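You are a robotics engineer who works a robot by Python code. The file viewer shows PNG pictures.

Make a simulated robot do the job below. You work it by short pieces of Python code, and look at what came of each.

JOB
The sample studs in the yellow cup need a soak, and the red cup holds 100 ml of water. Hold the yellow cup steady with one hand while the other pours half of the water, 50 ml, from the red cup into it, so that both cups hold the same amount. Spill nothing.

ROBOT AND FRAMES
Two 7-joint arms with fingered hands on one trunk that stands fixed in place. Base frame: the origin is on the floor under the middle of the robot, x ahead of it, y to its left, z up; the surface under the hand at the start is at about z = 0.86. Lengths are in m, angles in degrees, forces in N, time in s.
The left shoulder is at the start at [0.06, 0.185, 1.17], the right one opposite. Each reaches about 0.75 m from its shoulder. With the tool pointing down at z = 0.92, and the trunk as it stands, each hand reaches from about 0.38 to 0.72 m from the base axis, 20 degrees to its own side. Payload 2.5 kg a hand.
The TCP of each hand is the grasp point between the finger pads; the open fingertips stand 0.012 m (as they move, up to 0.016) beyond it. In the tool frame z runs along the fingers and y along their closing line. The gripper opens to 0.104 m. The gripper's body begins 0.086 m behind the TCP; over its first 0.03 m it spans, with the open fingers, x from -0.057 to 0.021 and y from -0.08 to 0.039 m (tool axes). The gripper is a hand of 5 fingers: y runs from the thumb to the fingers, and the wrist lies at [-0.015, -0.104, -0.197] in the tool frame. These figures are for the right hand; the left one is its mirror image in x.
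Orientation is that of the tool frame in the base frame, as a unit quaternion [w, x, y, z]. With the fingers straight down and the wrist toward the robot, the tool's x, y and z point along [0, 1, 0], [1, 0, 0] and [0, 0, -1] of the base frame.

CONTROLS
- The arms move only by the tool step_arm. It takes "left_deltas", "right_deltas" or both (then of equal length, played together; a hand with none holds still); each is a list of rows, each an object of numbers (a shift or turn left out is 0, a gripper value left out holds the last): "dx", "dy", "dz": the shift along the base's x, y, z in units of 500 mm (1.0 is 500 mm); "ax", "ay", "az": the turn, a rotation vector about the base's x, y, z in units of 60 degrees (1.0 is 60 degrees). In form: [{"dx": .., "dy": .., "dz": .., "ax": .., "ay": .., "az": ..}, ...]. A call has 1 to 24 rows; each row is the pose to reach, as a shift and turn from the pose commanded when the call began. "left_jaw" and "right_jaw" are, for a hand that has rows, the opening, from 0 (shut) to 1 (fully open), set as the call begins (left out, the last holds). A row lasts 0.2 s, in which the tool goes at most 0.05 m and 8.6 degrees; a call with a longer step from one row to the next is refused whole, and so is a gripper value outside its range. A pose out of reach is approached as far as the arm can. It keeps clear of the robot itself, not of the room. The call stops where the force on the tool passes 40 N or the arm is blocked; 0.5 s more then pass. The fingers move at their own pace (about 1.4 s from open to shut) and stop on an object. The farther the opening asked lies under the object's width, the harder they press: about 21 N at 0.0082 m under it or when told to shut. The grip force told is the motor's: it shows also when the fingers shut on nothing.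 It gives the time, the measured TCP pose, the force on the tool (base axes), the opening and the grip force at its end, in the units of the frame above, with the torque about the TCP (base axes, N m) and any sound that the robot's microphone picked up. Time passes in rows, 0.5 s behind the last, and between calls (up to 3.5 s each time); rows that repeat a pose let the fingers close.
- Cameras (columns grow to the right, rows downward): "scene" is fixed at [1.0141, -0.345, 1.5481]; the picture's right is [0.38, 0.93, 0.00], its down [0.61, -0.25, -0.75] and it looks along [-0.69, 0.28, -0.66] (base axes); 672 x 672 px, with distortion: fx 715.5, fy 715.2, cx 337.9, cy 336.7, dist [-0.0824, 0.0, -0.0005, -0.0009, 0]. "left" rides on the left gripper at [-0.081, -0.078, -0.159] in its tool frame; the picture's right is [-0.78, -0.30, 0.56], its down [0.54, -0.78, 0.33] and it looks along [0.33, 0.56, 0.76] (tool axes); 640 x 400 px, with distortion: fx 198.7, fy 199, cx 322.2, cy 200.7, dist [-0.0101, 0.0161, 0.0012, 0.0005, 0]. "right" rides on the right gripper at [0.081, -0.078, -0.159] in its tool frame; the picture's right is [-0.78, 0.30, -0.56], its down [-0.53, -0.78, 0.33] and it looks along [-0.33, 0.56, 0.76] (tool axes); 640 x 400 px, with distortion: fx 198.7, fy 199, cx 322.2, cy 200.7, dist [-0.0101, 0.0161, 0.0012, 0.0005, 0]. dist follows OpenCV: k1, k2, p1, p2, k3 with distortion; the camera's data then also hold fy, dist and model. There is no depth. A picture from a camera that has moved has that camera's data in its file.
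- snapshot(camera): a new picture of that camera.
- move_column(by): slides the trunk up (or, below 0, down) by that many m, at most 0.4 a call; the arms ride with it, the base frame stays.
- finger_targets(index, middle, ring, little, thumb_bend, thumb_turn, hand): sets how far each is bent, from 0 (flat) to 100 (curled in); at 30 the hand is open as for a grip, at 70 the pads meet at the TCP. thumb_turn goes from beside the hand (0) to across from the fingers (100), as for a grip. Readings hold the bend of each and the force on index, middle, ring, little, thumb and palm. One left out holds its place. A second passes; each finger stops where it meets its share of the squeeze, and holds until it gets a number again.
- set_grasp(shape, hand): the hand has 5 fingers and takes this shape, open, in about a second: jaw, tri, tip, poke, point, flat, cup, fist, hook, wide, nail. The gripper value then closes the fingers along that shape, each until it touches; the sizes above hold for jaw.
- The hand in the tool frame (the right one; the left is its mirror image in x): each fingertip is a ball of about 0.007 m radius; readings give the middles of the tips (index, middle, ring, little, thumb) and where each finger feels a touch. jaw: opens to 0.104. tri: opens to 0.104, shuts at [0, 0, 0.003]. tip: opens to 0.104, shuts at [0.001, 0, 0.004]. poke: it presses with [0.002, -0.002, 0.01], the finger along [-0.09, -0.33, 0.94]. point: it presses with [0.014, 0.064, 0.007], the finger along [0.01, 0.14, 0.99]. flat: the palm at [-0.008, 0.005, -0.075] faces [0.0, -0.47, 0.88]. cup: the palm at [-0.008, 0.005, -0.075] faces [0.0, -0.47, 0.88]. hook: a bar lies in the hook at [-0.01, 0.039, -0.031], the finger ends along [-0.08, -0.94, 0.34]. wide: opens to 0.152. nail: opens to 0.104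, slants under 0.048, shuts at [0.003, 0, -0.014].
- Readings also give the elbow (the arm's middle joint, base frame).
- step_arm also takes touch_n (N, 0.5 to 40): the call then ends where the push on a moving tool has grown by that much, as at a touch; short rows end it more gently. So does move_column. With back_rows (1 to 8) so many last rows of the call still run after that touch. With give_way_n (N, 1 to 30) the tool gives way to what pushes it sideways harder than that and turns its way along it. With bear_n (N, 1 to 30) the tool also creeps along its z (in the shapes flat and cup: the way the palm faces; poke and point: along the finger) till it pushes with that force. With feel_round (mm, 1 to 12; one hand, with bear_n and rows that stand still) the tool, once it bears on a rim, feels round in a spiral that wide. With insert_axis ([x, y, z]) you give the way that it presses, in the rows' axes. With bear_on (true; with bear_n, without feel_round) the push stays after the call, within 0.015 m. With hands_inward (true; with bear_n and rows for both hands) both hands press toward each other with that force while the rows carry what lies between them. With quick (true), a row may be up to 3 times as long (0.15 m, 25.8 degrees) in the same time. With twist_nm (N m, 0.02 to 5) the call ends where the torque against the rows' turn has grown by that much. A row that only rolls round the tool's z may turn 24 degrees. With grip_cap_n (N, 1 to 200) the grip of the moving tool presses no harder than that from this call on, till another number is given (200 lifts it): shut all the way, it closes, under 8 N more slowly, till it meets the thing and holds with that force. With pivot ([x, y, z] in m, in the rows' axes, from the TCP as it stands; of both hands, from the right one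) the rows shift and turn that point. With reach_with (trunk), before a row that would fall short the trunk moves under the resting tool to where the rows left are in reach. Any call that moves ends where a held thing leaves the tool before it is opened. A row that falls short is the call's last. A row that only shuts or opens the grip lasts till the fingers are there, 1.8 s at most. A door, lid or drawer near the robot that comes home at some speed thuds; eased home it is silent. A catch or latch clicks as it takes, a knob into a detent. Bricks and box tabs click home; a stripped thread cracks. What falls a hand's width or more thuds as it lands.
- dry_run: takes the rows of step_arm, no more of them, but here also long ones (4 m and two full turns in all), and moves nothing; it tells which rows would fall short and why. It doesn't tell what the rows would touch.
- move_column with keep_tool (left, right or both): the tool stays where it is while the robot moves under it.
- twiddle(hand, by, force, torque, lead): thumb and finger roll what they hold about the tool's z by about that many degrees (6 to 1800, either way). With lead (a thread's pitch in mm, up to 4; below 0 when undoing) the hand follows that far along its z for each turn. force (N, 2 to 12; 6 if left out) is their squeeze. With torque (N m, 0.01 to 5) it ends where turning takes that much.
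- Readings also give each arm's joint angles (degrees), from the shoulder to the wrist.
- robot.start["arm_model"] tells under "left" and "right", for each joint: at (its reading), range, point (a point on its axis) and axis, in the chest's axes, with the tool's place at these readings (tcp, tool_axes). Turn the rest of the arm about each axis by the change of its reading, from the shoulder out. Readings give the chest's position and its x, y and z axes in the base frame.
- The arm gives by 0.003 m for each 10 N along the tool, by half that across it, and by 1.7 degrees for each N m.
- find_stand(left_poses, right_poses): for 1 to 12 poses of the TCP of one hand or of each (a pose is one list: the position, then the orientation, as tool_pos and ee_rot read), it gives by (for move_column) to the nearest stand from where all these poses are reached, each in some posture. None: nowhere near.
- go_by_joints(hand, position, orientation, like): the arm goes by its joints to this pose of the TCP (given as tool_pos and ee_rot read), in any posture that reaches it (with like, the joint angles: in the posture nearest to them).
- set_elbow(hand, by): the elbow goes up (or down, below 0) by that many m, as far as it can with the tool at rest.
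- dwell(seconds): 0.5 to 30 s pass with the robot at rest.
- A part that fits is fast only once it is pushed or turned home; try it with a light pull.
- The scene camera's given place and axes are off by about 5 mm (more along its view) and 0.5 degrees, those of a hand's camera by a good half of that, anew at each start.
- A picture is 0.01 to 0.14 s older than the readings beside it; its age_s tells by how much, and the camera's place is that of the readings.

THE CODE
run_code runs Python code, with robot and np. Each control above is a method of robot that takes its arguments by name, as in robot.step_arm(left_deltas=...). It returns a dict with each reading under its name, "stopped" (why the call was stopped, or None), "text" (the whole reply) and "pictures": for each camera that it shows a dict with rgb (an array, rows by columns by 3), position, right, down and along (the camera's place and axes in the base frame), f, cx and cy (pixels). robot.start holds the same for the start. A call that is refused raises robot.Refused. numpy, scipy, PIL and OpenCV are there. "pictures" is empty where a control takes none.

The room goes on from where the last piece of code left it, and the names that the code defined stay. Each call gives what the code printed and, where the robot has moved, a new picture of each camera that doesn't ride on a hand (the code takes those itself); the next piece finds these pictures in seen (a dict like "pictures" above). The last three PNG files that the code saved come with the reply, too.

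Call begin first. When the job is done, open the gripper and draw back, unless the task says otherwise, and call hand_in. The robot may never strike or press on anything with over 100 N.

Request:
begin()

```text
The code runs in /workdir/runs/start0.
time: 0.0
left_tool_pos: [0.4407, 0.0889, 1.1265]
left_ee_rot: [-0.001, 0.706, 0.708, -0.001]
left_ft_force: [-0.2, -0.3, 0.5]
left_ft_torque: [-0.01, -0.02, 0.0]
left_grip_width: 0.1036
left_grip_force: 0.1
left_shape: jaw
left_bend: [30.0, 30.0, 30.0, 30.0, 30.0, 97.0]
left_finger forces: [0.0, 0.0, 0.0, 0.0, 0.1, 0.0]
left_fingertips: [[-0.0064, 0.0574, 0.0032], [0.0114, 0.0588, 0.0044], [0.0279, 0.0601, -0.0002], [0.0434, 0.0565, -0.019], [-0.0004, -0.0582, 0.0025]]
left_joint angles: [111.0, 39.0, -79.4, 112.7, -101.4, 95.1, -107.9]
left_elbow: [0.2672, 0.3396, 1.2516]
right_tool_pos: [0.3929, -0.3022, 1.2095]
right_ee_rot: [-0.001, 0.707, 0.707, 0.0]
right_ft_force: [-0.4, 0.4, 1.0]
right_ft_torque: [-0.03, 0.01, 0.03]
right_grip_width: 0.1038
right_grip_force: 0.1
right_shape: jaw
right_bend: [30.0, 30.0, 30.0, 30.0, 30.0, 97.0]
right_finger forces: [0.0, 0.0, 0.0, 0.1, 0.0, 0.0]
right_fingertips: [[0.0059, 0.0575, 0.0026], [-0.011, 0.0592, 0.0044], [-0.0283, 0.0593, -0.0006], [-0.0431, 0.0572, -0.019], [0.0004, -0.0599, 0.0009]]
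right_joint angles: [104.0, 68.1, -49.5, 104.6, -93.8, 110.3, -147.2]
right_elbow: [0.1682, -0.4307, 1.2106]
trunk travel left (down, up): [-0.725, 0.125]
chest position: [0.0051, -0.0008, 1.1703]
chest axes: [[1.0, 0.0002, -0.0034], [-0.0002, 1.0, 0.001], [0.0034, -0.001, 1.0]]
at 0 s; pictures: scene
```

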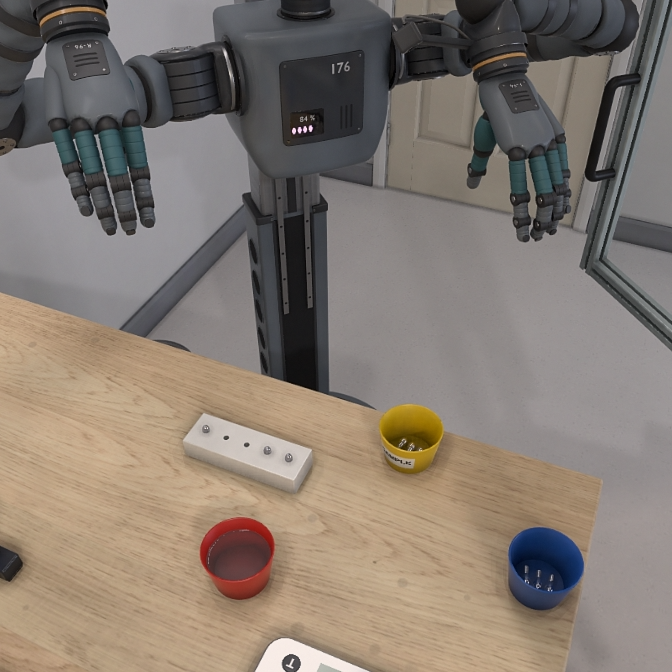

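```python
import numpy as np, cv2, json
from PIL import Image
print(robot.start.keys())
print(robot.start['arm_model'])
S=robot.start['pictures']['scene']
print({k:v for k,v in S.items() if k!='rgb'})
L=robot.snapshot(camera='left'); R=robot.snapshot(camera='right')
print(L.keys())
Lp=L['pictures']['left'];Rp=R['pictures']['right']
print({k:v for k,v in Lp.items() if k!='rgb'})
Image.fromarray(Lp['rgb']).resize((1280,800),Image.LANCZOS).save('l.png')
Image.fromarray(Rp['rgb']).resize((1280,800),Image.LANCZOS).save('r.png')
Image.fromarray(S['rgb'][360:672,150:620]).resize((1410,936),Image.LANCZOS).save('s.png')
```

```text
dict_keys(['stopped', 'text', 'time', 'left_tool_pos', 'left_ee_rot', 'left_ft_force', 'left_ft_torque', 'left_grip_width', 'left_grip_force', 'left_shape', 'left_bend', 'left_finger forces', 'left_fingertips', 'left_joint angles', 'left_elbow', 'right_tool_pos', 'right_ee_rot', 'right_ft_force', 'right_ft_torque', 'right_grip_width', 'right_grip_force', 'right_shape', 'right_bend', 'right_finger forces', 'right_fingertips', 'right_joint angles', 'right_elbow', 'trunk travel left (down, up)', 'chest position', 'chest axes', 'pictures', 'arm_model'])
{'left': {'at': [110.96, 38.98, -79.36, 112.71, -101.43, 95.09, -107.9], 'range': [[-66.0, 170.0], [-23.0, 147.0], [-147.0, 147.0], [2.0, 144.0], [-164.0, 164.0], [-115.0, 115.0], [-172.0, 172.0]], 'point': [[0.0561, 0.1259, 0.0], [0.0561, 0.1861, 0.0], [0.1148, 0.2371, 0.0226], [0.262, 0.3408, 0.0835], [0.2949, 0.2692, 0.1127], [0.3279, 0.1049, 0.1573], [0.3612, 0.1049, 0.1135]], 'axis': [[0.0, -1.0, 0.001], [-0.3609, 0.0009, 0.9326], [-0.725, -0.6293, -0.2799], [0.4629, -0.1443, -0.8746], [-0.1906, 0.9474, -0.2572], [0.7567, 0.3087, 0.5763], [-0.606, 0.0004, 0.7955]], 'slides': [False, False, False, False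, False, False, False], 'tcp': [0.4334, 0.0898, -0.0394], 'tool_axes': [[-0.0008, 1.0, -0.0012], [1.0, 0.0008, 0.0052], [0.0052, -0.0012, -1.0]]}, 'right': {'at': [104.04, 68.07, -49.54, 104.57, -93.75, 110.29, -147.16], 'range': [[-66.0, 170.0], [-23.0, 147.0], [-147.0, 147.0], [2.0, 144.0], [-164.0, 164.0], [-115.0, 115.0], [-172.0, 172.0]], 'point': [[0.0561, -0.1237, 0.0003], [0.0561, -0.1839, 0.0003], [0.0854, -0.259, 0.0078], [0.1643, -0.4286, 0.0414], [0.2079, -0.4036, 0.1087], [0.2802, -0.3153, 0.2393], [0.3135, -0.3154, 0.1956]], 'axis': [[0.0, -1.0, 0.001], [0.2459, -0.001, -0.9693], [0.3619, -0.9276, 0.0927], [-0.7706, -0.2417, 0.5897], [0.4167, 0.5091, 0.7531], [-0.4308, 0.8401, -0.3295], [0.6064, -0.001, -0.7952]], 'slides': [False, False, False, False, False, False, False], 'tcp': [0.3858, -0.3005, 0.0426], 'tool_axes': [[0.0006, 1.0, -0.0008], [1.0, -0.0006, 0.0057], [0.0057, -0.0008, -1.0]]}}
{'position': array([ 1.0141, -0.345 ,  1.5481]), 'right': array([0.3763, 0.9265, 0.    ]), 'down': array([ 0.6145, -0.2496, -0.7484]), 'along': array([-0.6934,  0.2816, -0.6633]), 'f': 715.5, 'cx': 337.9, 'cy': 336.7, 'fy': 715.2, 'dist': array([-0.0824,  0.    , -0.0005, -0.0009,  0.    ]), 'model': 'radial', 'age_s': 0.046}
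dict_keys(['stopped', 'text', 'taken', 'pictures'])
{'position': array([0.3623, 0.0061, 1.2872]), 'right': array([-0.2973, -0.7749, -0.5578]), 'down': array([-0.778 ,  0.5354, -0.329 ]), 'along': array([ 0.5536,  0.3362, -0.7619]), 'f': 198.7, 'cx': 322.2, 'cy': 200.7, 'fy': 199.0, 'dist': array([-0.0101,  0.0161,  0.0012,  0.0005,  0.    ]), 'model': 'radial', 'age_s': 0.034}
at 0 s; pictures: l.png, r.png, s.png
```

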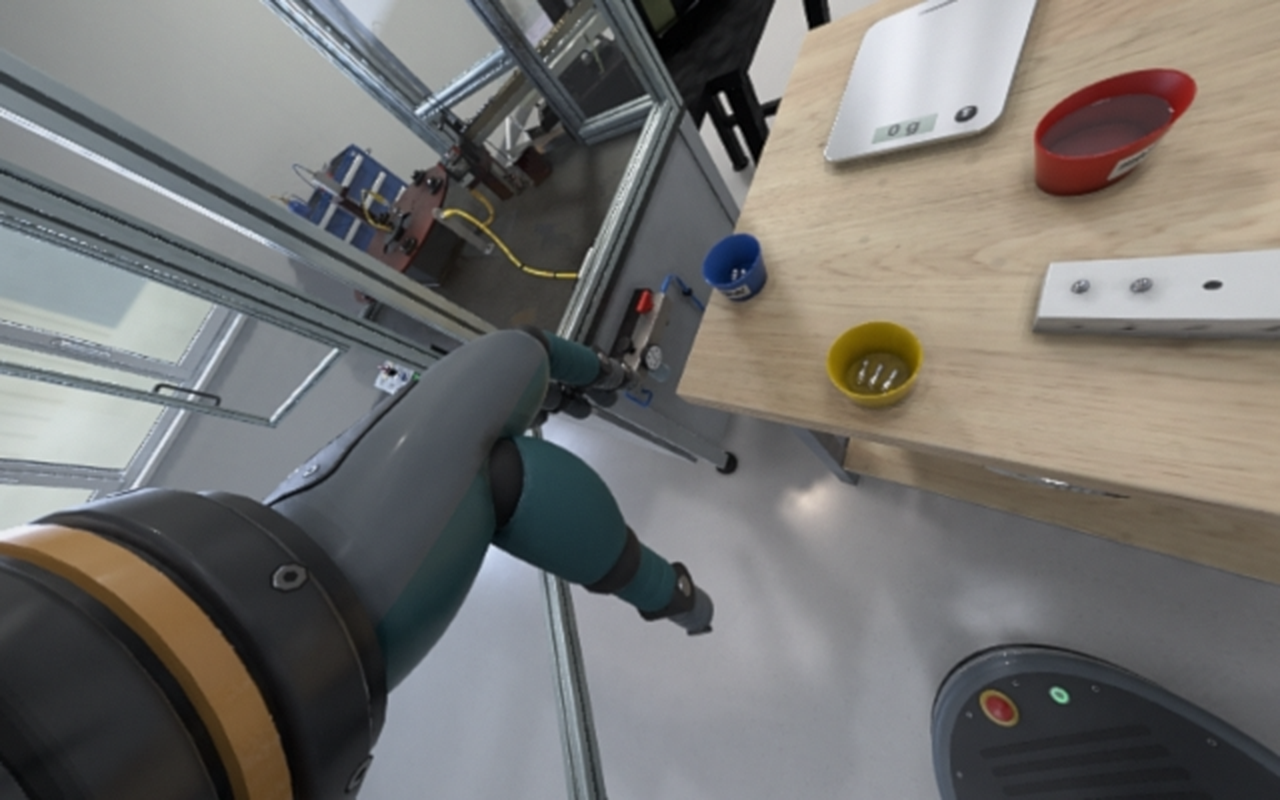

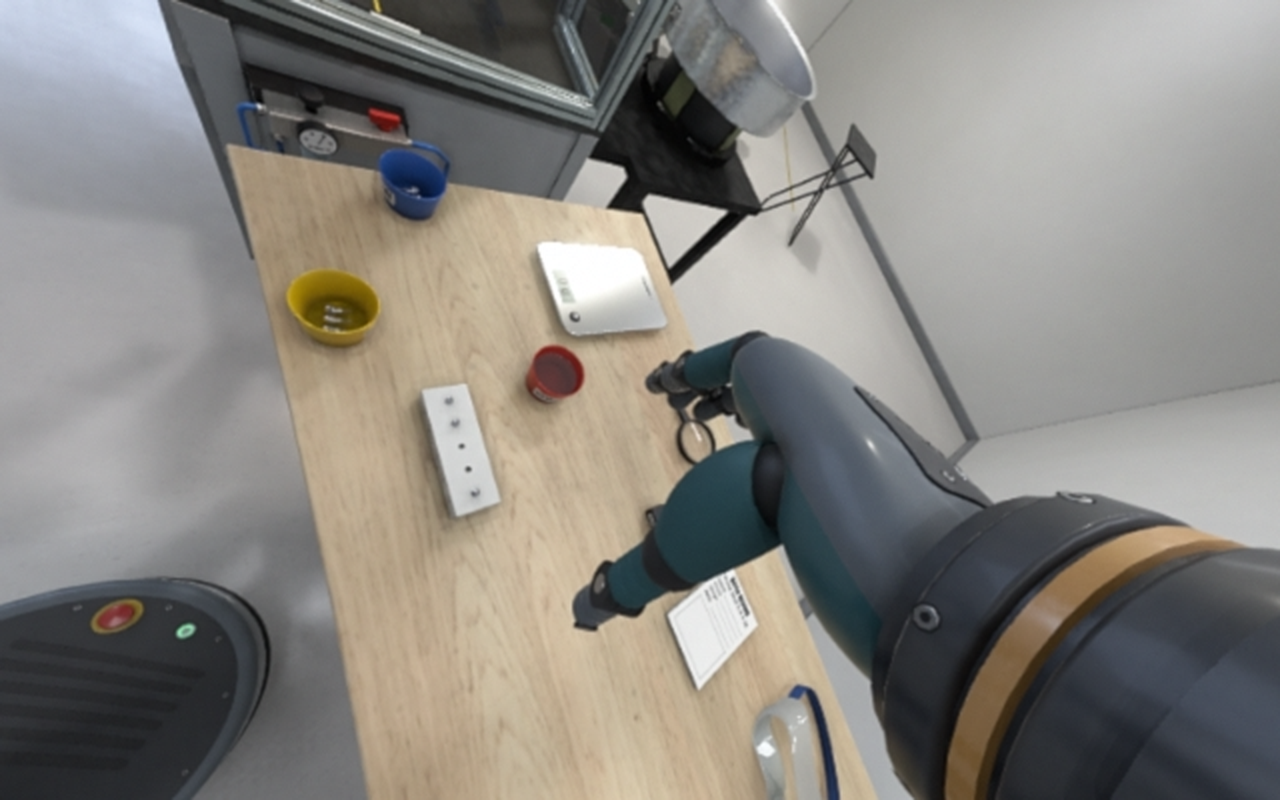

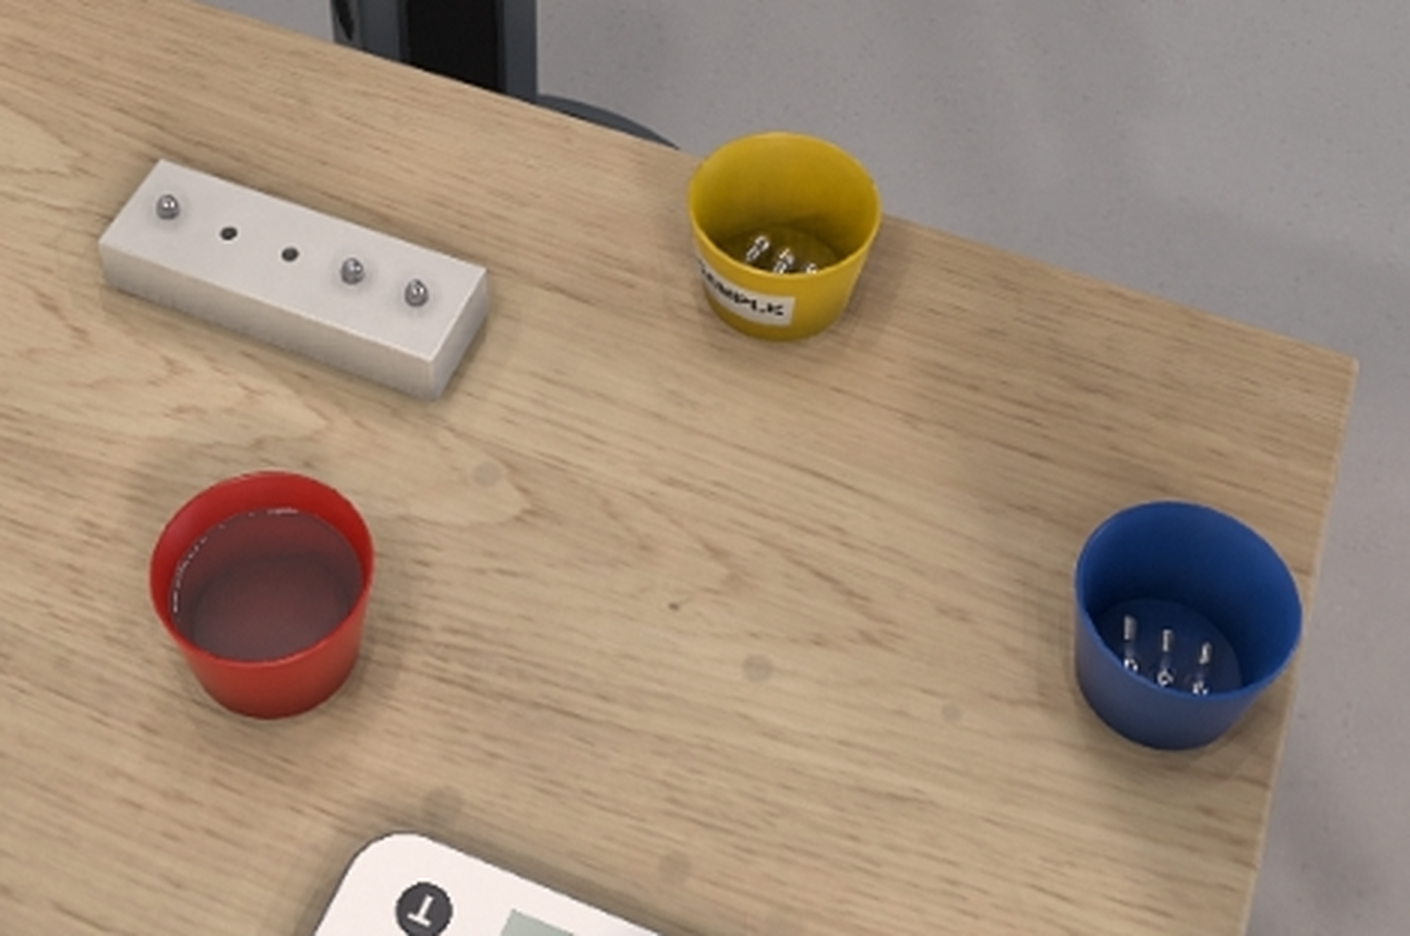

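```python
from scipy.spatial.transform import Rotation as Rot
from scipy.optimize import least_squares
def Kd(c):
    return np.array([[c['f'],0,c['cx']],[0,c.get('fy',c['f']),c['cy']],[0,0,1.]]), np.array(c.get('dist',np.zeros(5)),float)
def Rc(c): return np.array([c['right'],c['down'],c['along']])
def ray(c,uv):
    K,d=Kd(c); p=cv2.undistortPointsIter(np.array(uv,float).reshape(-1,1,2),K,d,None,None,(cv2.TERM_CRITERIA_COUNT|cv2.TERM_CRITERIA_EPS,50,1e-9)).reshape(-1,2)
    v=np.c_[p,np.ones(len(p))]@Rc(c); return v/np.linalg.norm(v,axis=1,keepdims=True)
def proj(c,P):
    K,d=Kd(c); X=(np.array(P,float).reshape(-1,3)-c['position'])@Rc(c).T
    return cv2.projectPoints(X,np.zeros(3),np.zeros(3),K,d)[0].reshape(-1,2)
def onz(c,uv,z):
    v=ray(c,uv); t=(z-c['position'][2])/v[:,2]; return c['position']+v*t[:,None]
def tri(obs):
    A=np.zeros((3,3));b=np.zeros(3)
    for c,uv in obs:
        v=ray(c,uv)[0];M=np.eye(3)-np.outer(v,v);A+=M;b+=M@c['position']
    P=np.linalg.solve(A,b); return P,[np.round(proj(c,P)[0]-uv,1) for c,uv in obs]
def crop(c,x0,y0,x1,y1,s,name):
    im=c['rgb'] if isinstance(c,dict) else c
    Image.fromarray(im[y0:y1,x0:x1]).resize(((x1-x0)*s,(y1-y0)*s),Image.LANCZOS).save(name)
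np.set_printoptions(precision=4,suppress=True,linewidth=150)
s=lambda u,v:np.array([150+(u+.5)/3-.5,360+(v+.5)/3-.5])
h=lambda u,v:np.array([(u+.5)/2-.5,(v+.5)/2-.5])
print('corner',tri([(S,s(1357,358)),(Lp,h(677,392)),(Rp,h(227,145))]))
print('hole',tri([(S,s(290,254)),(Lp,h(1212,285)),(Rp,h(461,446))]))
print('T',tri([(S,s(424,908)),(Lp,h(965,114)),(Rp,h(574,316))]))
for n,pts in dict(yel=[(689,203),(881,208),(785,131),(785,277)],red=[(150,575),(375,560),(268,471),(255,662)],blue=[(1075,585),(1301,610),(1175,501),(1200,697)]).items():
  for z in [0.90,0.91,0.92]:
    print(n,z,onz(S,[s(*p) for p in pts],z).round(3).tolist())
crop(Rp,310,230,420,360,8,'a.png')
crop(Lp,400,0,620,120,6,'b.png')
crop(Rp,130,60,350,220,6,'c.png')
```

```text
corner (array([0.6534, 0.1436, 0.861 ]), [array([0.4, 0. ]), array([0.6, 0.2]), array([-0.2, -0.7])])
hole (array([ 0.4652, -0.2381,  0.8904]), [array([1. , 0.3]), array([ 0.7, -1.2]), array([-0.3,  0.6])])
T (array([ 0.729 , -0.2739,  0.8814]), [array([ 2.7, -0.2]), array([ 0.4, -0.7]), array([0.3, 0.6])])
yel 0.9 [[0.507, -0.085, 0.9], [0.538, -0.016, 0.9], [0.486, -0.032, 0.9], [0.555, -0.067, 0.9]]
yel 0.91 [[0.515, -0.089, 0.91], [0.546, -0.021, 0.91], [0.494, -0.037, 0.91], [0.562, -0.071, 0.91]]
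yel 0.92 [[0.522, -0.093, 0.92], [0.553, -0.026, 0.92], [0.502, -0.042, 0.92], [0.569, -0.075, 0.92]]
red 0.9 [[0.592, -0.327, 0.9], [0.615, -0.253, 0.9], [0.566, -0.277, 0.9], [0.637, -0.302, 0.9]]
red 0.91 [[0.598, -0.327, 0.91], [0.621, -0.255, 0.91], [0.573, -0.278, 0.91], [0.643, -0.303, 0.91]]
red 0.92 [[0.605, -0.327, 0.92], [0.627, -0.256, 0.92], [0.58, -0.279, 0.92], [0.648, -0.304, 0.92]]
blue 0.9 [[0.715, -0.035, 0.9], [0.754, 0.031, 0.9], [0.7, 0.016, 0.9], [0.768, -0.019, 0.9]]
blue 0.91 [[0.72, -0.04, 0.91], [0.758, 0.025, 0.91], [0.705, 0.01, 0.91], [0.771, -0.024, 0.91]]
blue 0.92 [[0.724, -0.045, 0.92], [0.762, 0.02, 0.92], [0.71, 0.005, 0.92], [0.775, -0.029, 0.92]]
at 0 s; pictures: a.png, b.png, c.png
```

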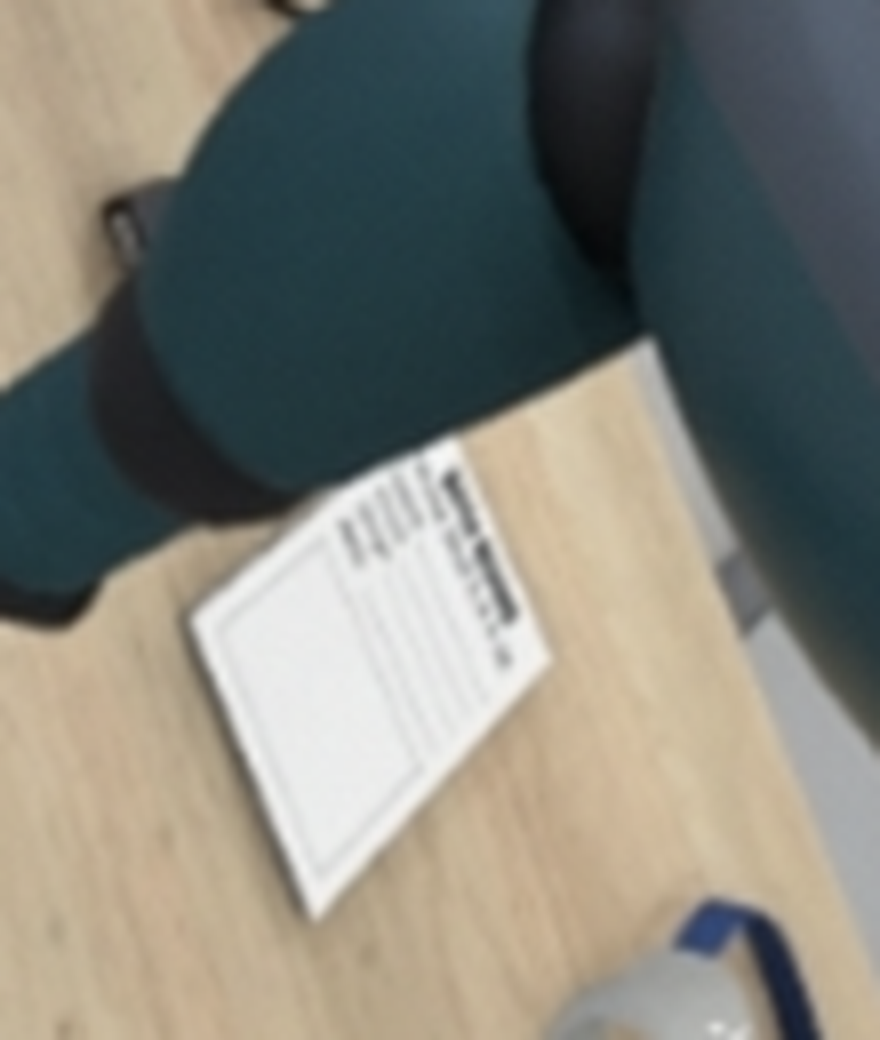

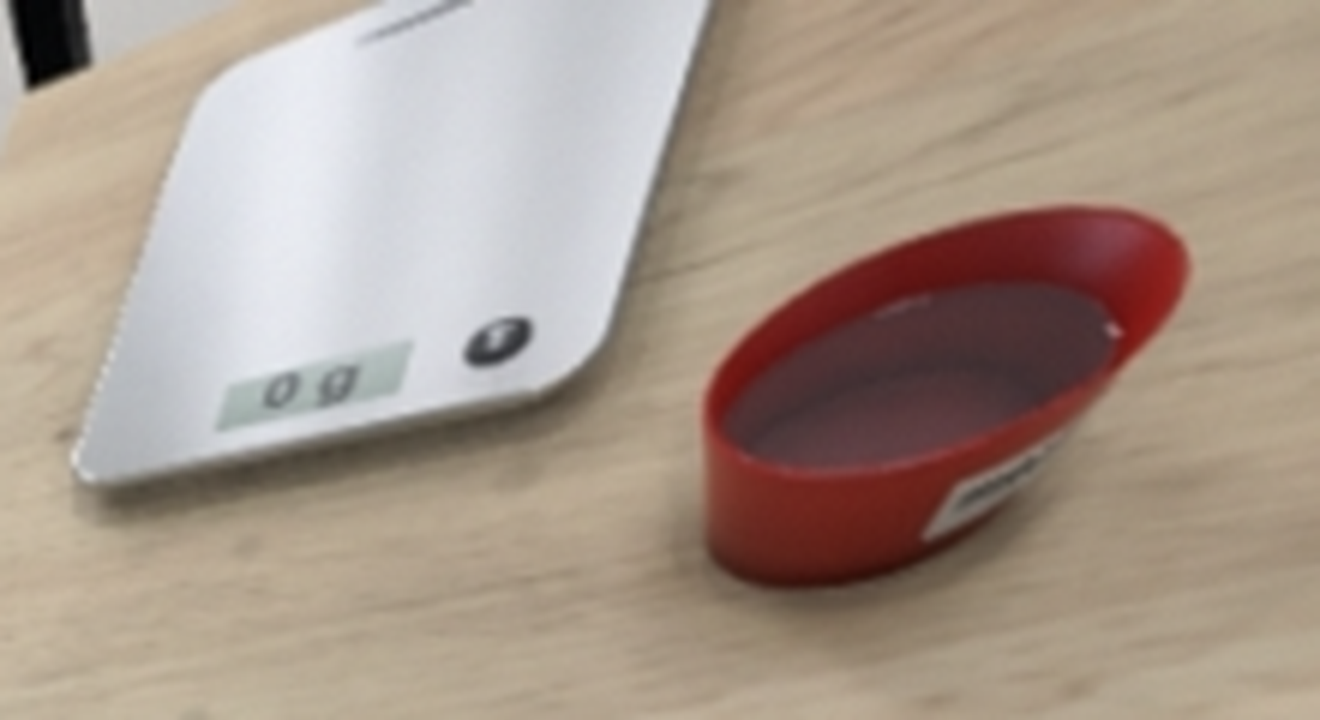

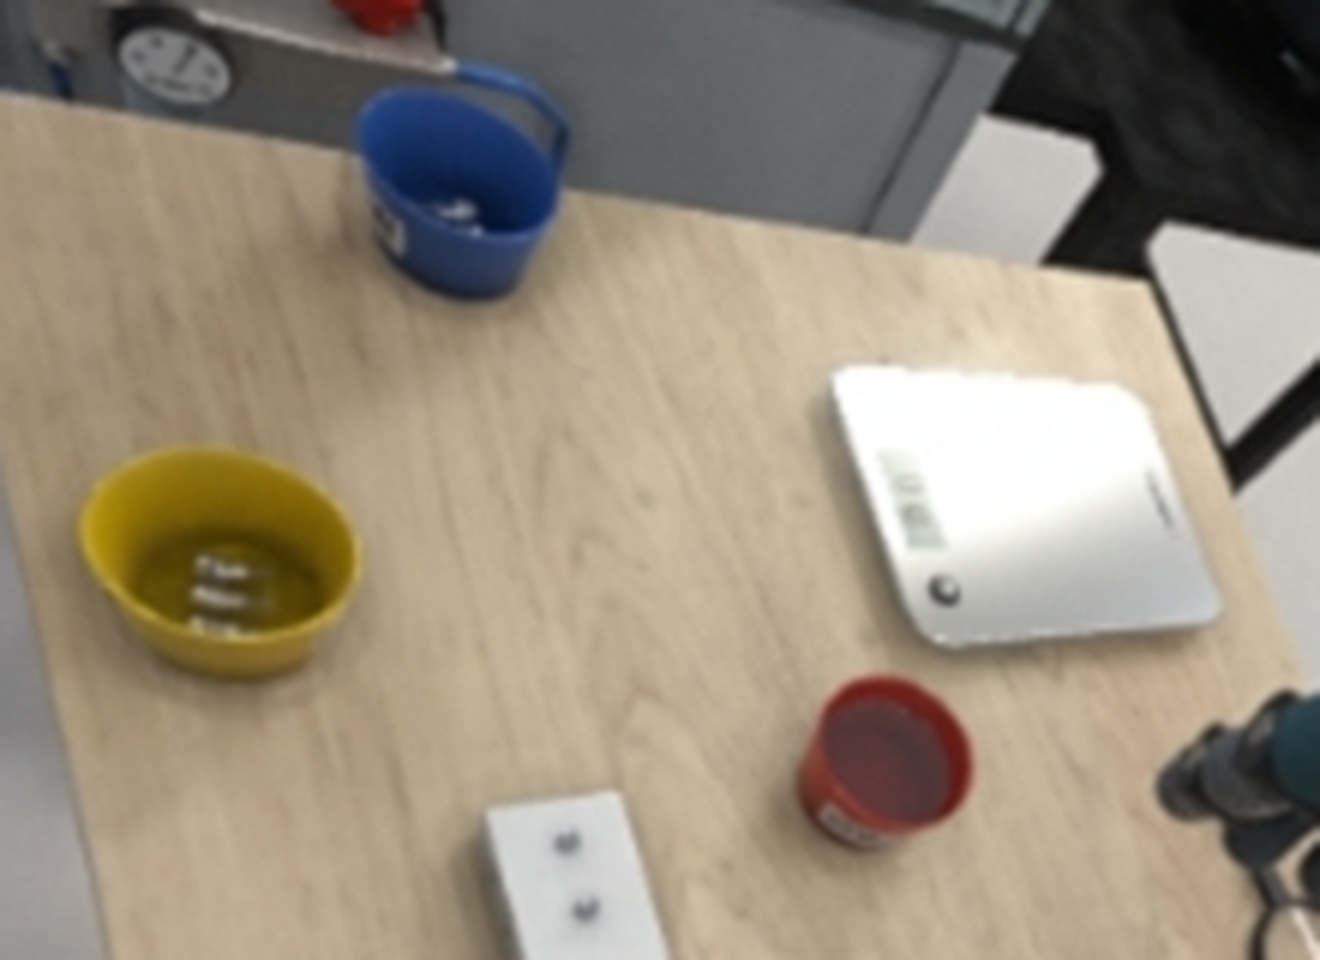

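```python
def topview(c,z,x0=0.25,x1=1.05,y0=-0.75,y1=0.25,res=0.001):
    xs=np.arange(x1,x0,-res); ys=np.arange(y1,y0,-res)
    X,Y=np.meshgrid(xs,ys,indexing='ij'); P=np.c_[X.ravel(),Y.ravel(),np.full(X.size,z)]
    Xc=(P-c['position'])@Rc(c).T
    x=Xc[:,0]/Xc[:,2];y=Xc[:,1]/Xc[:,2];r2=x*x+y*y;d=c['dist']
    k=1+d[0]*r2+d[1]*r2*r2
    u=c['f']*(x*k+2*d[2]*x*y+d[3]*(r2+2*x*x))+c['cx'];v=c['fy']*(y*k+d[2]*(r2+2*y*y)+2*d[3]*x*y)+c['cy']
    u[Xc[:,2]<0.01]=-10
    im=cv2.remap(c['rgb'],u.reshape(X.shape).astype(np.float32),v.reshape(X.shape).astype(np.float32),cv2.INTER_CUBIC)
    for gx in np.arange(np.ceil(x0*10)/10,x1,0.1):
        r=int(round((x1-gx)/res)); cv2.line(im,(0,r),(im.shape[1],r),(0,255,255),1); cv2.putText(im,'%.1f'%gx,(2,r-2),0,0.5,(255,0,0),1)
    for gy in np.arange(np.ceil(y0*10)/10,y1,0.1):
        r=int(round((y1-gy)/res)); cv2.line(im,(r,0),(r,im.shape[0]),(0,255,255),1); cv2.putText(im,'%.1f'%gy,(r+2,12),0,0.5,(255,0,0),1)
    return im
Image.fromarray(topview(Rp,0.861)).save('a.png')
Image.fromarray(topview(S,0.861)).save('b.png')

def hsvmask(rgb,col):
    hsv=cv2.cvtColor(rgb,cv2.COLOR_RGB2HSV).astype(int);H,Sa,V=hsv[...,0],hsv[...,1],hsv[...,2]
    if col=='red': return (((H<8)|(H>170))&(Sa>120)&(V>40))
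    if col=='yel': return ((H>18)&(H<35)&(Sa>150)&(V>50))
    if col=='blue': return ((H>100)&(H<125)&(Sa>110)&(V>30))
def outline(c,col,center,rad,up=4):
    uv=proj(c,center)[0]; x0=max(int(uv[0]-rad),0);y0=max(int(uv[1]-rad),0)
    im=c['rgb'][y0:int(uv[1]+rad),x0:int(uv[0]+rad)]
    im=cv2.resize(im,None,fx=up,fy=up,interpolation=cv2.INTER_CUBIC)
    m=hsvmask(im,col).astype(np.uint8)
    cs,_=cv2.findContours(m,cv2.RETR_EXTERNAL,cv2.CHAIN_APPROX_NONE)
    cc=max(cs,key=cv2.contourArea)
    hull=cv2.convexHull(cc)[:,0,:]
    return (hull+.5)/up-.5+[x0,y0]
th=np.linspace(0,2*np.pi,180,endpoint=False)
def circ(x,y,z,r): return np.c_[x+r*np.cos(th),y+r*np.sin(th),np.full(len(th),z)]
dirs=np.c_[np.cos(th),np.sin(th)][::5]
def fitcup(views,col,p0,z0=0.861):
    obs=[(c,(outline(c,col,[p0[0],p0[1],0.89],rad)@dirs.T).max(0)) for c,rad in views]
    def res(p):
        x,y,H,rt,rb=p; P=np.r_[circ(x,y,z0+H,rt),circ(x,y,z0,rb)]
        return np.concatenate([(proj(c,P)@dirs.T).max(0)-o for c,o in obs])
    r=least_squares(res,list(p0)+[0.055,0.037,0.028],loss='soft_l1'); return r.x,np.sqrt(np.mean(r.fun**2))
for col,p0 in dict(red=(0.615,-0.29),yel=(0.535,-0.055),blue=(0.74,-0.01)).items():
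    print(col,fitcup([(S,70),(Lp,60),(Rp,35)],col,p0), fitcup([(S,70)],col,p0))
```

```text
red (array([ 0.6104, -0.2897,  0.0496,  0.0375,  0.0286]), np.float64(1.1549753999032284)) (array([ 0.6098, -0.291 ,  0.051 ,  0.0379,  0.0288]), np.float64(0.15408768754751218))
yel (array([ 0.5311, -0.0549,  0.0506,  0.037 ,  0.0278]), np.float64(0.7830078391781796)) (array([ 0.5301, -0.0557,  0.0496,  0.0379,  0.0288]), np.float64(0.19261742145986108))
blue (array([ 0.7382, -0.0062,  0.0487,  0.0374,  0.0155]), np.float64(1.6447108339563816)) (array([ 0.7094,  0.0289, -0.0205,  0.0418,  0.0162]), np.float64(0.678789754671141))
at 0 s; pictures: a.png, b.png
```

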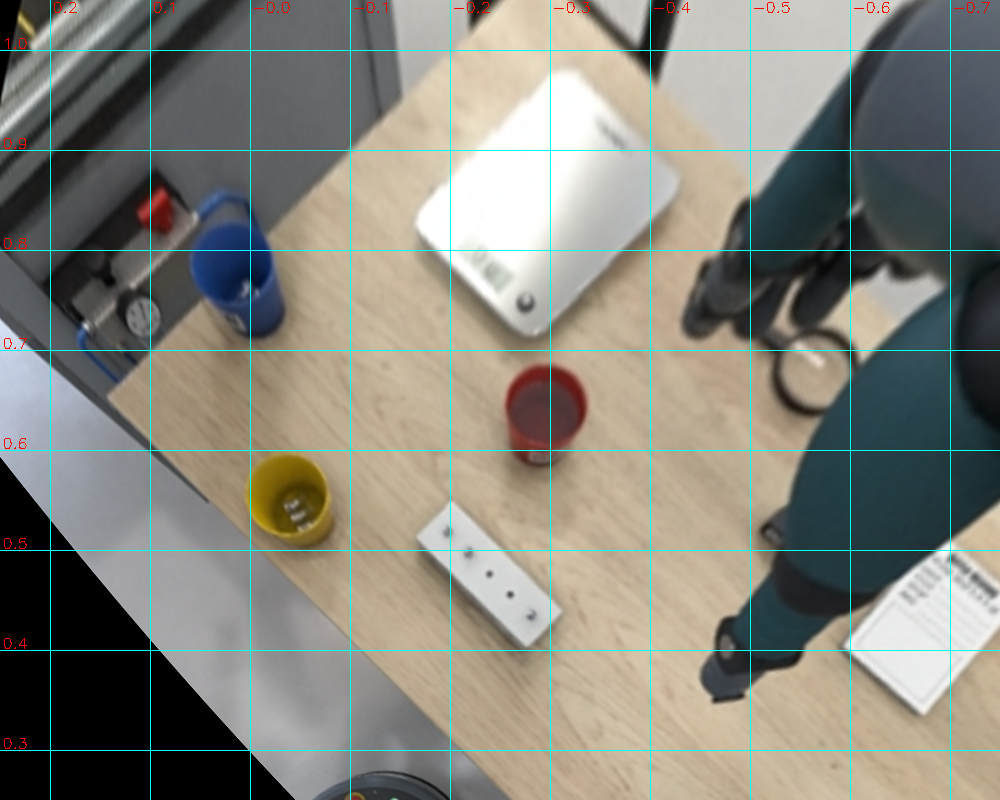

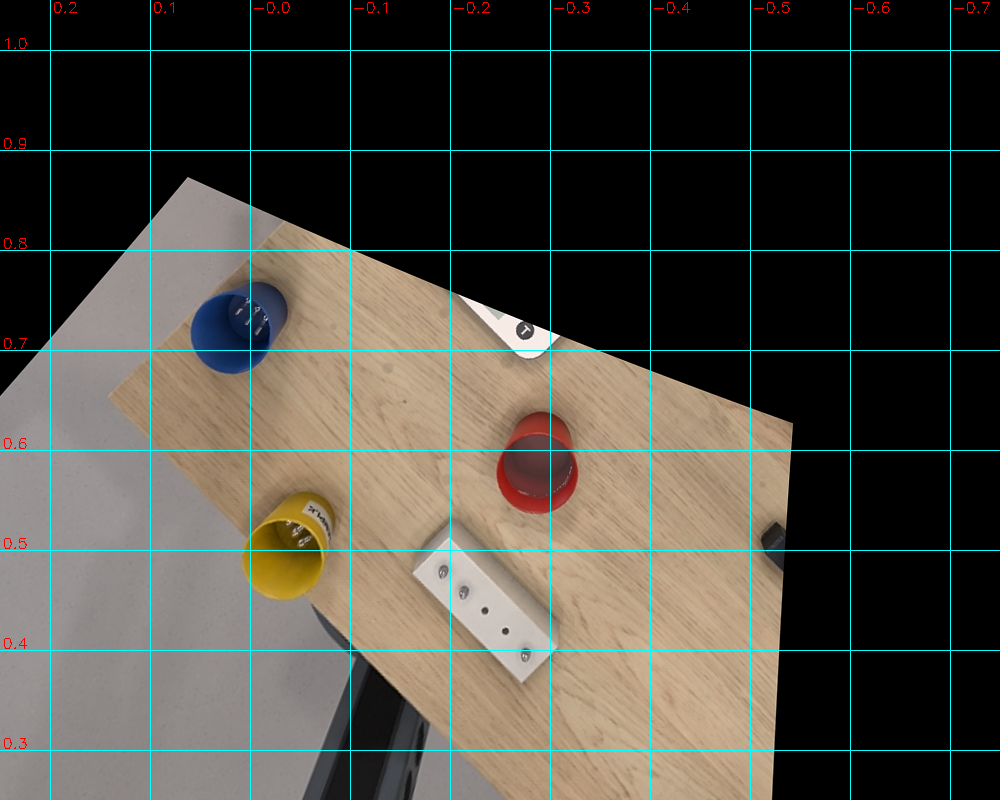

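```python
AM=robot.start['arm_model']
st=dict(robot.start)
def fk(hand,q,chest=None,full=False):
    m=AM[hand]; Rm=np.eye(3); t=np.zeros(3); pts=[]
    for i in range(7):
        a=np.array(m['axis'][i]);a/=np.linalg.norm(a);p=np.array(m['point'][i])
        Ri=Rot.from_rotvec(a*np.radians(q[i]-m['at'][i])).as_matrix()
        pts.append(Rm@p+t)
        t=Rm@(p-Ri@p)+t; Rm=Rm@Ri
    c=np.array(st['chest position']) if chest is None else np.array(chest)
    Ca=np.array(st['chest axes']).T
    P=c+Ca@(Rm@np.array(m['tcp'])+t); Rt=Ca@Rm@np.array(m['tool_axes']).T
    if full: return P,Rt,c+np.array(pts)@Ca.T
    return P,Rt
def Rq(q): return Rot.from_quat([q[1],q[2],q[3],q[0]]).as_matrix()
def qR(Rm):
    q=Rot.from_matrix(Rm).as_quat(); return [float(q[3]),float(q[0]),float(q[1]),float(q[2])]
def side(hand,head,pitch):
    hd,p=np.radians([head,pitch]); f=np.array([np.cos(hd),np.sin(hd),0]);up=np.array([0,0,1.])
    z=f*np.cos(p)-up*np.sin(p); x=f*np.sin(p)+up*np.cos(p)
    if hand=='left': x=-x
    return np.c_[x,np.cross(z,x),z]
def ik(hand,P,Rt,q0,chest=None,w=0.0005):
    rg=np.array(AM[hand]['range']); q0=np.clip(q0,rg[:,0]+1.1,rg[:,1]-1.1)
    def res(q):
        p,r=fk(hand,q,chest); return np.r_[(p-P)*100,Rot.from_matrix(r@Rt.T).as_rotvec()*20,w*(q-q0)]
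    r=least_squares(res,q0,bounds=(rg[:,0]+1,rg[:,1]-1)); return r.x,np.linalg.norm(r.fun[:3])/100,np.degrees(np.linalg.norm(r.fun[3:6])/20)
print(fk('right',st['right_joint angles']),fk('left',st['left_joint angles']))
def pose(P,Rm): return [float(v) for v in P]+qR(Rm)
RED=np.array([0.610,-0.290,0.861]);YEL=np.array([0.531,-0.055,0.861])
for hd in [15,30,45,60,75]:
    for pt in [35,45]:
        r=robot.find_stand(right_poses=[pose(RED+[0,0,.037],side('right',hd,pt))]); print('grasp',hd,pt,r.get('text'))
for hd in [45,60,75,90,105]:
    f=np.array([np.cos(np.radians(hd)),np.sin(np.radians(hd)),0])
    r=robot.find_stand(right_poses=[pose(YEL+[0,0,.10]-0.05*f,side('right',hd,p)) for p in [40,60,90]]); print('pour',hd,r.get('text'))
for hd in [-30,-45,-60,-75,-90]:
    r=robot.find_stand(left_poses=[pose(YEL+[0,0,.037],side('left',hd,35))]); print('left',hd,r.get('text'))
for x in [0.76,0.78,0.80]:
    r=robot.find_stand(right_poses=[pose([x,-0.29,0.92],side('right',20,35))]); print('scale',x,r.get('text'))
```

```text
(array([ 0.3911, -0.3015,  1.2112]), array([[ 0.0007,  1.    ,  0.0027],
       [ 1.    , -0.0007, -0.0007],
       [-0.0007,  0.0027, -1.    ]])) (array([0.4383, 0.0894, 1.1295]), array([[-0.0016,  1.    ,  0.0015],
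       [ 1.    ,  0.0016,  0.0001],
       [ 0.0001,  0.0015, -1.    ]]))
grasp 15 35 by: 0.0
grasp 15 45 by: 0.0
grasp 30 35 by: 0.0
grasp 30 45 by: 0.0
grasp 45 35 by: 0.0
grasp 45 45 by: 0.0
grasp 60 35 by: -0.2
grasp 60 45 by: -0.1
grasp 75 35 by: -0.2
grasp 75 45 by: -0.1
pour 45 by: 0.0
pour 60 by: 0.0
pour 75 by: 0.0
pour 90 by: 0.0
pour 105 by: -0.1
left -30 by: 0.0
left -45 by: 0.0
left -60 by: 0.0
left -75 by: 0.0
left -90 by: 0.0
scale 0.76 by: None
scale 0.78 by: None
scale 0.8 by: None
at 0 s; pictures: scene
```

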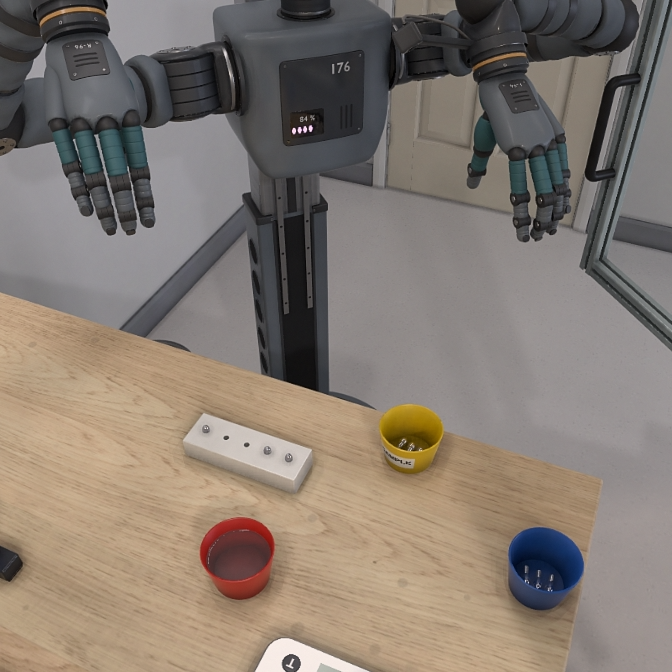

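```python
def fdir(hd): return np.array([np.cos(np.radians(hd)),np.sin(np.radians(hd)),0])
def track(hand,poses,q0,chest=None):
    q=np.array(q0,float);out=[]
    for P,Rm in poses:
        q,e,a=ik(hand,P,Rm,q,chest); out.append((q.copy(),e,a,fk(hand,q,chest,True)[2][3]))
    return out
def interp(A,B,n):
    rv=Rot.from_matrix(B[1]@A[1].T).as_rotvec()
    return [(A[0]+(B[0]-A[0])*t,Rot.from_rotvec(rv*t).as_matrix()@A[1]) for t in np.linspace(0,1,n+1)[1:]]
cur={h:(np.array(st[h+'_tool_pos']),Rq(st[h+'_ee_rot'])) for h in ['left','right']}
for dz in [0,-0.06]:
  ch=np.array(st['chest position'])+[0,0,dz]
  for ph in [75,90,105]:
    K=[cur['right'],(RED+[0,0,.15],side('right',35,35)),(RED+[0,0,.037],side('right',35,35)),(YEL+[0,0,.11]-0.07*fdir(ph),side('right',ph,35)),(YEL+[0,0,.10]-0.05*fdir(ph),side('right',ph,55)),(YEL+[0,0,.09]-0.03*fdir(ph),side('right',ph,85))]
    q=st['right_joint angles'];print('dz',dz,'pour heading',ph)
    for A,B in zip(K[:-1],K[1:]):
        o=track('right',interp(A,B,8),q,ch);q=o[-1][0];print('  ',q.round(0),round(max(x[1] for x in o),4),round(max(x[2] for x in o),1),o[-1][3].round(2))
  for lh in [-60,-75,-90,-105]:
    o=track('left',interp(cur['left'],(YEL+[0,0,.037],side('left',lh,35)),12),st['left_joint angles'],ch)
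    print('left',lh,o[-1][0].round(0),round(max(x[1] for x in o),4),round(max(x[2] for x in o),1),o[-1][3].round(2))
for ph in [75,90,105]:
  for lh in [-60,-75,-90,-105]:
    cl=YEL+[0,0,.037]+side('left',lh,35)@[-0.081,-0.078,-0.159]
    print(ph,lh,[round(np.linalg.norm(YEL+[0,0,zz]-b*fdir(ph)+side('right',ph,p)@[0.081,-0.078,-0.159]-cl),3) for zz,b,p in [(.11,.07,35),(.1,.05,55),(.09,.03,80),(.09,.03,88)]])
```

```text
dz 0 pour heading 75
   [  57.   63.  -59.   98. -153.   48.  -56.] 0.0 0.0 [ 0.18 -0.42  1.1 ]
   [  19.   26.   -2.   87. -163.   44. -102.] 0.0012 1.1 [ 0.16 -0.3   0.95]
   [  19.   39.  -13.  111. -127.   53. -120.] 0.0 0.0 [ 0.15 -0.35  0.97]
   [  34.   34.  -26.  112. -142.   74. -115.] 0.0 0.0 [ 0.2  -0.33  0.99]
   [  54.   21.  -47.  101. -156.  100. -118.] 0.0 0.0 [ 0.28 -0.27  1.03]
dz 0 pour heading 90
   [  57.   63.  -59.   98. -153.   48.  -56.] 0.0 0.0 [ 0.18 -0.42  1.1 ]
   [  19.   26.   -2.   87. -163.   44. -102.] 0.0012 1.1 [ 0.16 -0.3   0.95]
   [  31.   38.  -16.   92. -102.   58. -149.] 0.0 0.0 [ 0.19 -0.34  0.99]
   [  40.   36.  -28.   99. -123.   68. -137.] 0.0 0.0 [ 0.22 -0.34  1.01]
   [  55.   27.  -47.   99. -146.   89. -131.] 0.0 0.0 [ 0.27 -0.29  1.04]
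dz 0 pour heading 105
   [  57.   63.  -59.   98. -153.   48.  -56.] 0.0 0.0 [ 0.18 -0.42  1.1 ]
   [  19.   26.   -2.   87. -163.   44. -102.] 0.0012 1.1 [ 0.16 -0.3   0.95]
   [  45.   32.  -20.   69.  -90.   70. -171.] 0.0021 1.1 [ 0.24 -0.32  1.02]
   [  49.   34.  -32.   82. -106.   68. -161.] 0.0008 0.4 [ 0.25 -0.33  1.03]
   [  58.   30.  -48.   94. -134.   80. -148.] 0.0 0.0 [ 0.27 -0.31  1.05]
left -60 [ 105.   -2. -146.   99. -163.   56.   26.] 0.0054 4.3 [0.33 0.16 1.22]
left -75 [  26.   14.  -39.   96. -163.   45. -101.] 0.0 0.0 [0.19 0.24 0.94]
left -90 [  59.   32.  -81.   87. -137.   19.  -89.] 0.0 0.0 [0.27 0.31 1.05]
left -105 [  55.   26.  -68.   71.  -79.   30. -160.] 0.0 0.0 [0.27 0.29 1.03]
dz -0.06 pour heading 75
   [  64.   63.  -56.  100. -143.   55.  -63.] 0.0 0.0 [ 0.19 -0.42  1.06]
   [  49.   60.  -59.   95. -162.   43.  -50.] 0.0 0.0 [ 0.18 -0.41  1.02]
   [  64.   67.  -67.  114. -121.   32.  -89.] 0.0 0.0 [ 0.17 -0.43  1.06]
   [  75.   55.  -71.  113. -124.   59.  -91.] 0.0 0.0 [ 0.23 -0.4   1.07]
   [  89.   33.  -81.  100. -125.   88.  -98.] 0.0 0.0 [ 0.3  -0.31  1.11]
dz -0.06 pour heading 90
   [  64.   63.  -56.  100. -143.   55.  -63.] 0.0 0.0 [ 0.19 -0.42  1.06]
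   [  49.   60.  -59.   95. -162.   43.  -50.] 0.0 0.0 [ 0.18 -0.41  1.02]
   [  65.   61.  -64.   95.  -77.   35. -141.] 0.0 0.0 [ 0.2  -0.41  1.06]
   [  77.   54.  -72.  100. -103.   50. -122.] 0.0 0.0 [ 0.23 -0.39  1.08]
   [  90.   37.  -82.   98. -120.   76. -115.] 0.0 0.0 [ 0.29 -0.33  1.11]
dz -0.06 pour heading 105
   [  64.   63.  -56.  100. -143.   55.  -63.] 0.0 0.0 [ 0.19 -0.42  1.06]
   [  49.   60.  -59.   95. -162.   43.  -50.] 0.0 0.0 [ 0.18 -0.41  1.02]
   [  65.   47.  -55.   71.  -62.   57. -170.] 0.0 0.0 [ 0.24 -0.37  1.04]
   [  75.   47.  -65.   83.  -84.   56. -154.] 0.0 0.0 [ 0.25 -0.37  1.07]
   [  87.   38.  -78.   94. -113.   69. -136.] 0.0 0.0 [ 0.29 -0.34  1.1 ]
left -60 [ 113.    4. -142.  106. -163.   54.   23.] 0.0014 1.1 [0.32 0.19 1.2 ]
left -75 [  62.   32.  -78.  103. -161.   45.  -57.] 0.0 0.0 [0.27 0.31 1.  ]
left -90 [  64.   34.  -78.   94. -131.   28.  -90.] 0.0 0.0 [0.27 0.32 1.01]
left -105 [  62.   30.  -69.   79.  -85.   33. -147.] 0.0 0.0 [0.28 0.3  1.  ]
75 -60 [np.float64(0.178), np.float64(0.12), np.float64(0.078), np.float64(0.079)]
75 -75 [np.float64(0.204), np.float64(0.14), np.float64(0.074), np.float64(0.066)]
75 -90 [np.float64(0.227), np.float64(0.16), np.float64(0.079), np.float64(0.062)]
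75 -105 [np.float64(0.249), np.float64(0.179), np.float64(0.09), np.float64(0.069)]
90 -60 [np.float64(0.204), np.float64(0.14), np.float64(0.074), np.float64(0.066)]
90 -75 [np.float64(0.227), np.float64(0.16), np.float64(0.079), np.float64(0.062)]
90 -90 [np.float64(0.249), np.float64(0.179), np.float64(0.09), np.float64(0.069)]
90 -105 [np.float64(0.266), np.float64(0.196), np.float64(0.106), np.float64(0.083)]
105 -60 [np.float64(0.227), np.float64(0.16), np.float64(0.079), np.float64(0.062)]
105 -75 [np.float64(0.249), np.float64(0.179), np.float64(0.09), np.float64(0.069)]
105 -90 [np.float64(0.266), np.float64(0.196), np.float64(0.106), np.float64(0.083)]
105 -105 [np.float64(0.28), np.float64(0.21), np.float64(0.123), np.float64(0.102)]
at 0 s; pictures: none, as the robot has not moved
```

```python
print('door handle',tri([(S,np.array([600,128.])),(Lp,h(188,390))]))
print('door corner',tri([(S,np.array([583,268.])),(Lp,h(272,425))]))
cmd={k:(v[0].copy(),v[1].copy()) for k,v in cur.items()}
def upd(r):
    global st
    st={**st,**{k:v for k,v in r.items() if k!='pictures'}}; return r
def meas(hand): return np.array(st[hand+'_tool_pos']),Rq(st[hand+'_ee_rot'])
def sync(hand): cmd[hand]=meas(hand)
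def rows_for(hand,poses):
    P0,R0=cmd[hand];out=[]
    for P,Rm in poses:
        d=(P-P0)/0.5;a=np.degrees(Rot.from_matrix(Rm@R0.T).as_rotvec())/60
        out.append(dict(dx=float(d[0]),dy=float(d[1]),dz=float(d[2]),ax=float(a[0]),ay=float(a[1]),az=float(a[2])))
    return out
def smooth(A,B,n):
    rv=Rot.from_matrix(B[1]@A[1].T).as_rotvec()
    ts=(1-np.cos(np.pi*np.arange(1,n+1)/n))/2
    return [(A[0]+(B[0]-A[0])*t,Rot.from_rotvec(rv*t).as_matrix()@A[1]) for t in ts]
def play(hand,poses,**kw):
    for i in range(0,len(poses),24):
        ch=poses[i:i+24]
        r=upd(robot.step_arm(**{hand+'_deltas':rows_for(hand,ch)},**kw))
        if r['stopped']: print('STOPPED',r['stopped']); sync(hand); return r
        cmd[hand]=(ch[-1][0].copy(),ch[-1][1].copy())
    return r
def go(hand,P,Rm=None,n=None,v=0.02,w=4.,**kw):
    A=cmd[hand];B=(np.array(P,float),A[1] if Rm is None else Rm)
    ang=np.degrees(np.linalg.norm(Rot.from_matrix(B[1]@A[1].T).as_rotvec()))
    if n is None: n=int(max(3,np.ceil(1.57*np.linalg.norm(B[0]-A[0])/v),np.ceil(1.57*ang/w)))
    return play(hand,smooth(A,B,n),**kw)
def show(hand):
    P,Rm=meas(hand);e=np.degrees(Rot.from_matrix(Rm@cmd[hand][1].T).as_rotvec())
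    print(hand,'t',st['time'],'pos',P,'err',(P-cmd[hand][0]).round(4),e.round(2),'F',st[hand+'_ft_force'],'T',st[hand+'_ft_torque'],'w',st[hand+'_grip_width'],'gf',st[hand+'_grip_force'],'ff',st[hand+'_finger forces'],'q',st[hand+'_joint angles'],'elb',st[hand+'_elbow'],'chest',st['chest position'][2])
def snap(cam): return robot.snapshot(camera=cam)['pictures'][cam]
def save(c,name,s=2): Image.fromarray(c['rgb']).resize((c['rgb'].shape[1]*s,c['rgb'].shape[0]*s),Image.LANCZOS).save(name)
r=upd(robot.move_column(by=-0.06)); print(r['text'])
sync('left');sync('right')
r=upd(robot.set_grasp(shape='tri',hand='right'));r=upd(robot.set_grasp(shape='tri',hand='left'));print(r['text'])
```

```text
door handle (array([0.4879, 0.158 , 1.2538]), [array([  5.3, -19.5]), array([42.4, -1.1])])
door corner (array([0.524 , 0.1564, 1.1763]), [array([ 25.8, -74.5]), array([ 95.8, -19.3])])
time: 1.2
left_tool_pos: [0.4405, 0.0874, 1.0919]
left_ee_rot: [-0.001, 0.706, 0.708, 0.0]
left_ft_force: [-0.1, 0.1, 0.0]
left_ft_torque: [0.03, 0.0, 0.01]
left_grip_width: 0.1036
left_grip_force: 0.1
left_shape: jaw
left_bend: [30.0, 30.0, 30.0, 30.0, 30.0, 97.0]
left_finger forces: [0.1, 0.0, 0.1, 0.0, 0.0, 0.0]
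left_fingertips: [[-0.0064, 0.0574, 0.0032], [0.0114, 0.0588, 0.0044], [0.0279, 0.0601, -0.0002], [0.0434, 0.0565, -0.019], [-0.0004, -0.0582, 0.0025]]
left_joint angles: [110.4, 39.2, -79.9, 113.5, -102.1, 94.6, -107.3]
left_elbow: [0.2649, 0.3399, 1.2196]
right_tool_pos: [0.3949, -0.3018, 1.1732]
right_ee_rot: [-0.001, 0.707, 0.707, 0.0]
right_ft_force: [-0.2, 0.4, -0.1]
right_ft_torque: [0.03, -0.02, 0.0]
right_grip_width: 0.1038
right_grip_force: 0.0
right_shape: jaw
right_bend: [30.0, 30.0, 30.0, 30.0, 30.0, 97.0]
right_finger forces: [0.0, 0.0, 0.0, 0.1, 0.1, 0.0]
right_fingertips: [[0.0059, 0.0575, 0.0026], [-0.011, 0.0592, 0.0044], [-0.0283, 0.0593, -0.0006], [-0.0431, 0.0572, -0.019], [0.0004, -0.0599, 0.0009]]
right_joint angles: [103.0, 69.1, -49.8, 105.8, -93.6, 109.0, -146.8]
right_elbow: [0.1686, -0.4338, 1.1789]
the left forearm leant on something, up to 14 N
trunk travel left (down, up): [-0.694, 0.156]
chest position: [0.0036, -0.0009, 1.1404]
chest axes: [[1.0, 0.0001, -0.0034], [-0.0001, 1.0, 0.0008], [0.0034, -0.0008, 1.0]]
stops so far: 1
stopped: the arm was blocked (no touch is felt); the commanded pose is now the measured one
time: 3.0
left_tool_pos: [0.4404, 0.087, 1.092]
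left_ee_rot: [-0.001, 0.706, 0.708, 0.0]
left_ft_force: [-0.9, -0.1, -0.6]
left_ft_torque: [0.0, -0.02, -0.02]
left_grip_width: 0.102
left_grip_force: 0.0
left_shape: tri
left_bend: [31.0, 30.0, 93.0, 92.0, 30.0, 97.0]
left_finger forces: [0.0, 0.0, 0.0, 0.0, 0.1, 0.0]
left_fingertips: [[-0.008, 0.0573, 0.0024], [0.0093, 0.0596, 0.0039], [0.0253, -0.0056, -0.0519], [0.0367, -0.0096, -0.0565], [-0.0004, -0.0582, 0.0025]]
left_joint angles: [110.4, 39.2, -79.9, 113.5, -102.0, 94.6, -107.3]
left_elbow: [0.2649, 0.3399, 1.2196]
right_tool_pos: [0.3948, -0.3022, 1.1731]
right_ee_rot: [-0.001, 0.707, 0.707, 0.0]
right_ft_force: [-0.2, 0.0, 0.6]
right_ft_torque: [0.0, 0.03, -0.01]
right_grip_width: 0.102
right_grip_force: 0.0
right_shape: tri
right_bend: [31.0, 30.0, 95.0, 96.0, 30.0, 97.0]
right_finger forces: [0.0, 0.0, 0.1, 0.0, 0.0, 0.1]
right_fingertips: [[0.008, 0.0576, 0.0025], [-0.0089, 0.0591, 0.0044], [-0.0252, -0.0069, -0.0555], [-0.0353, -0.0081, -0.0626], [-0.0004, -0.0606, 0.002]]
right_joint angles: [103.0, 69.1, -49.8, 105.8, -93.5, 109.0, -146.8]
right_elbow: [0.1686, -0.4338, 1.1789]
trunk travel left (down, up): [-0.694, 0.156]
chest position: [0.0036, -0.0011, 1.1404]
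chest axes: [[1.0, 0.0, -0.0033], [0.0, 1.0, 0.001], [0.0033, -0.001, 1.0]]
stops so far: 1
at 3 s; pictures: scene
```

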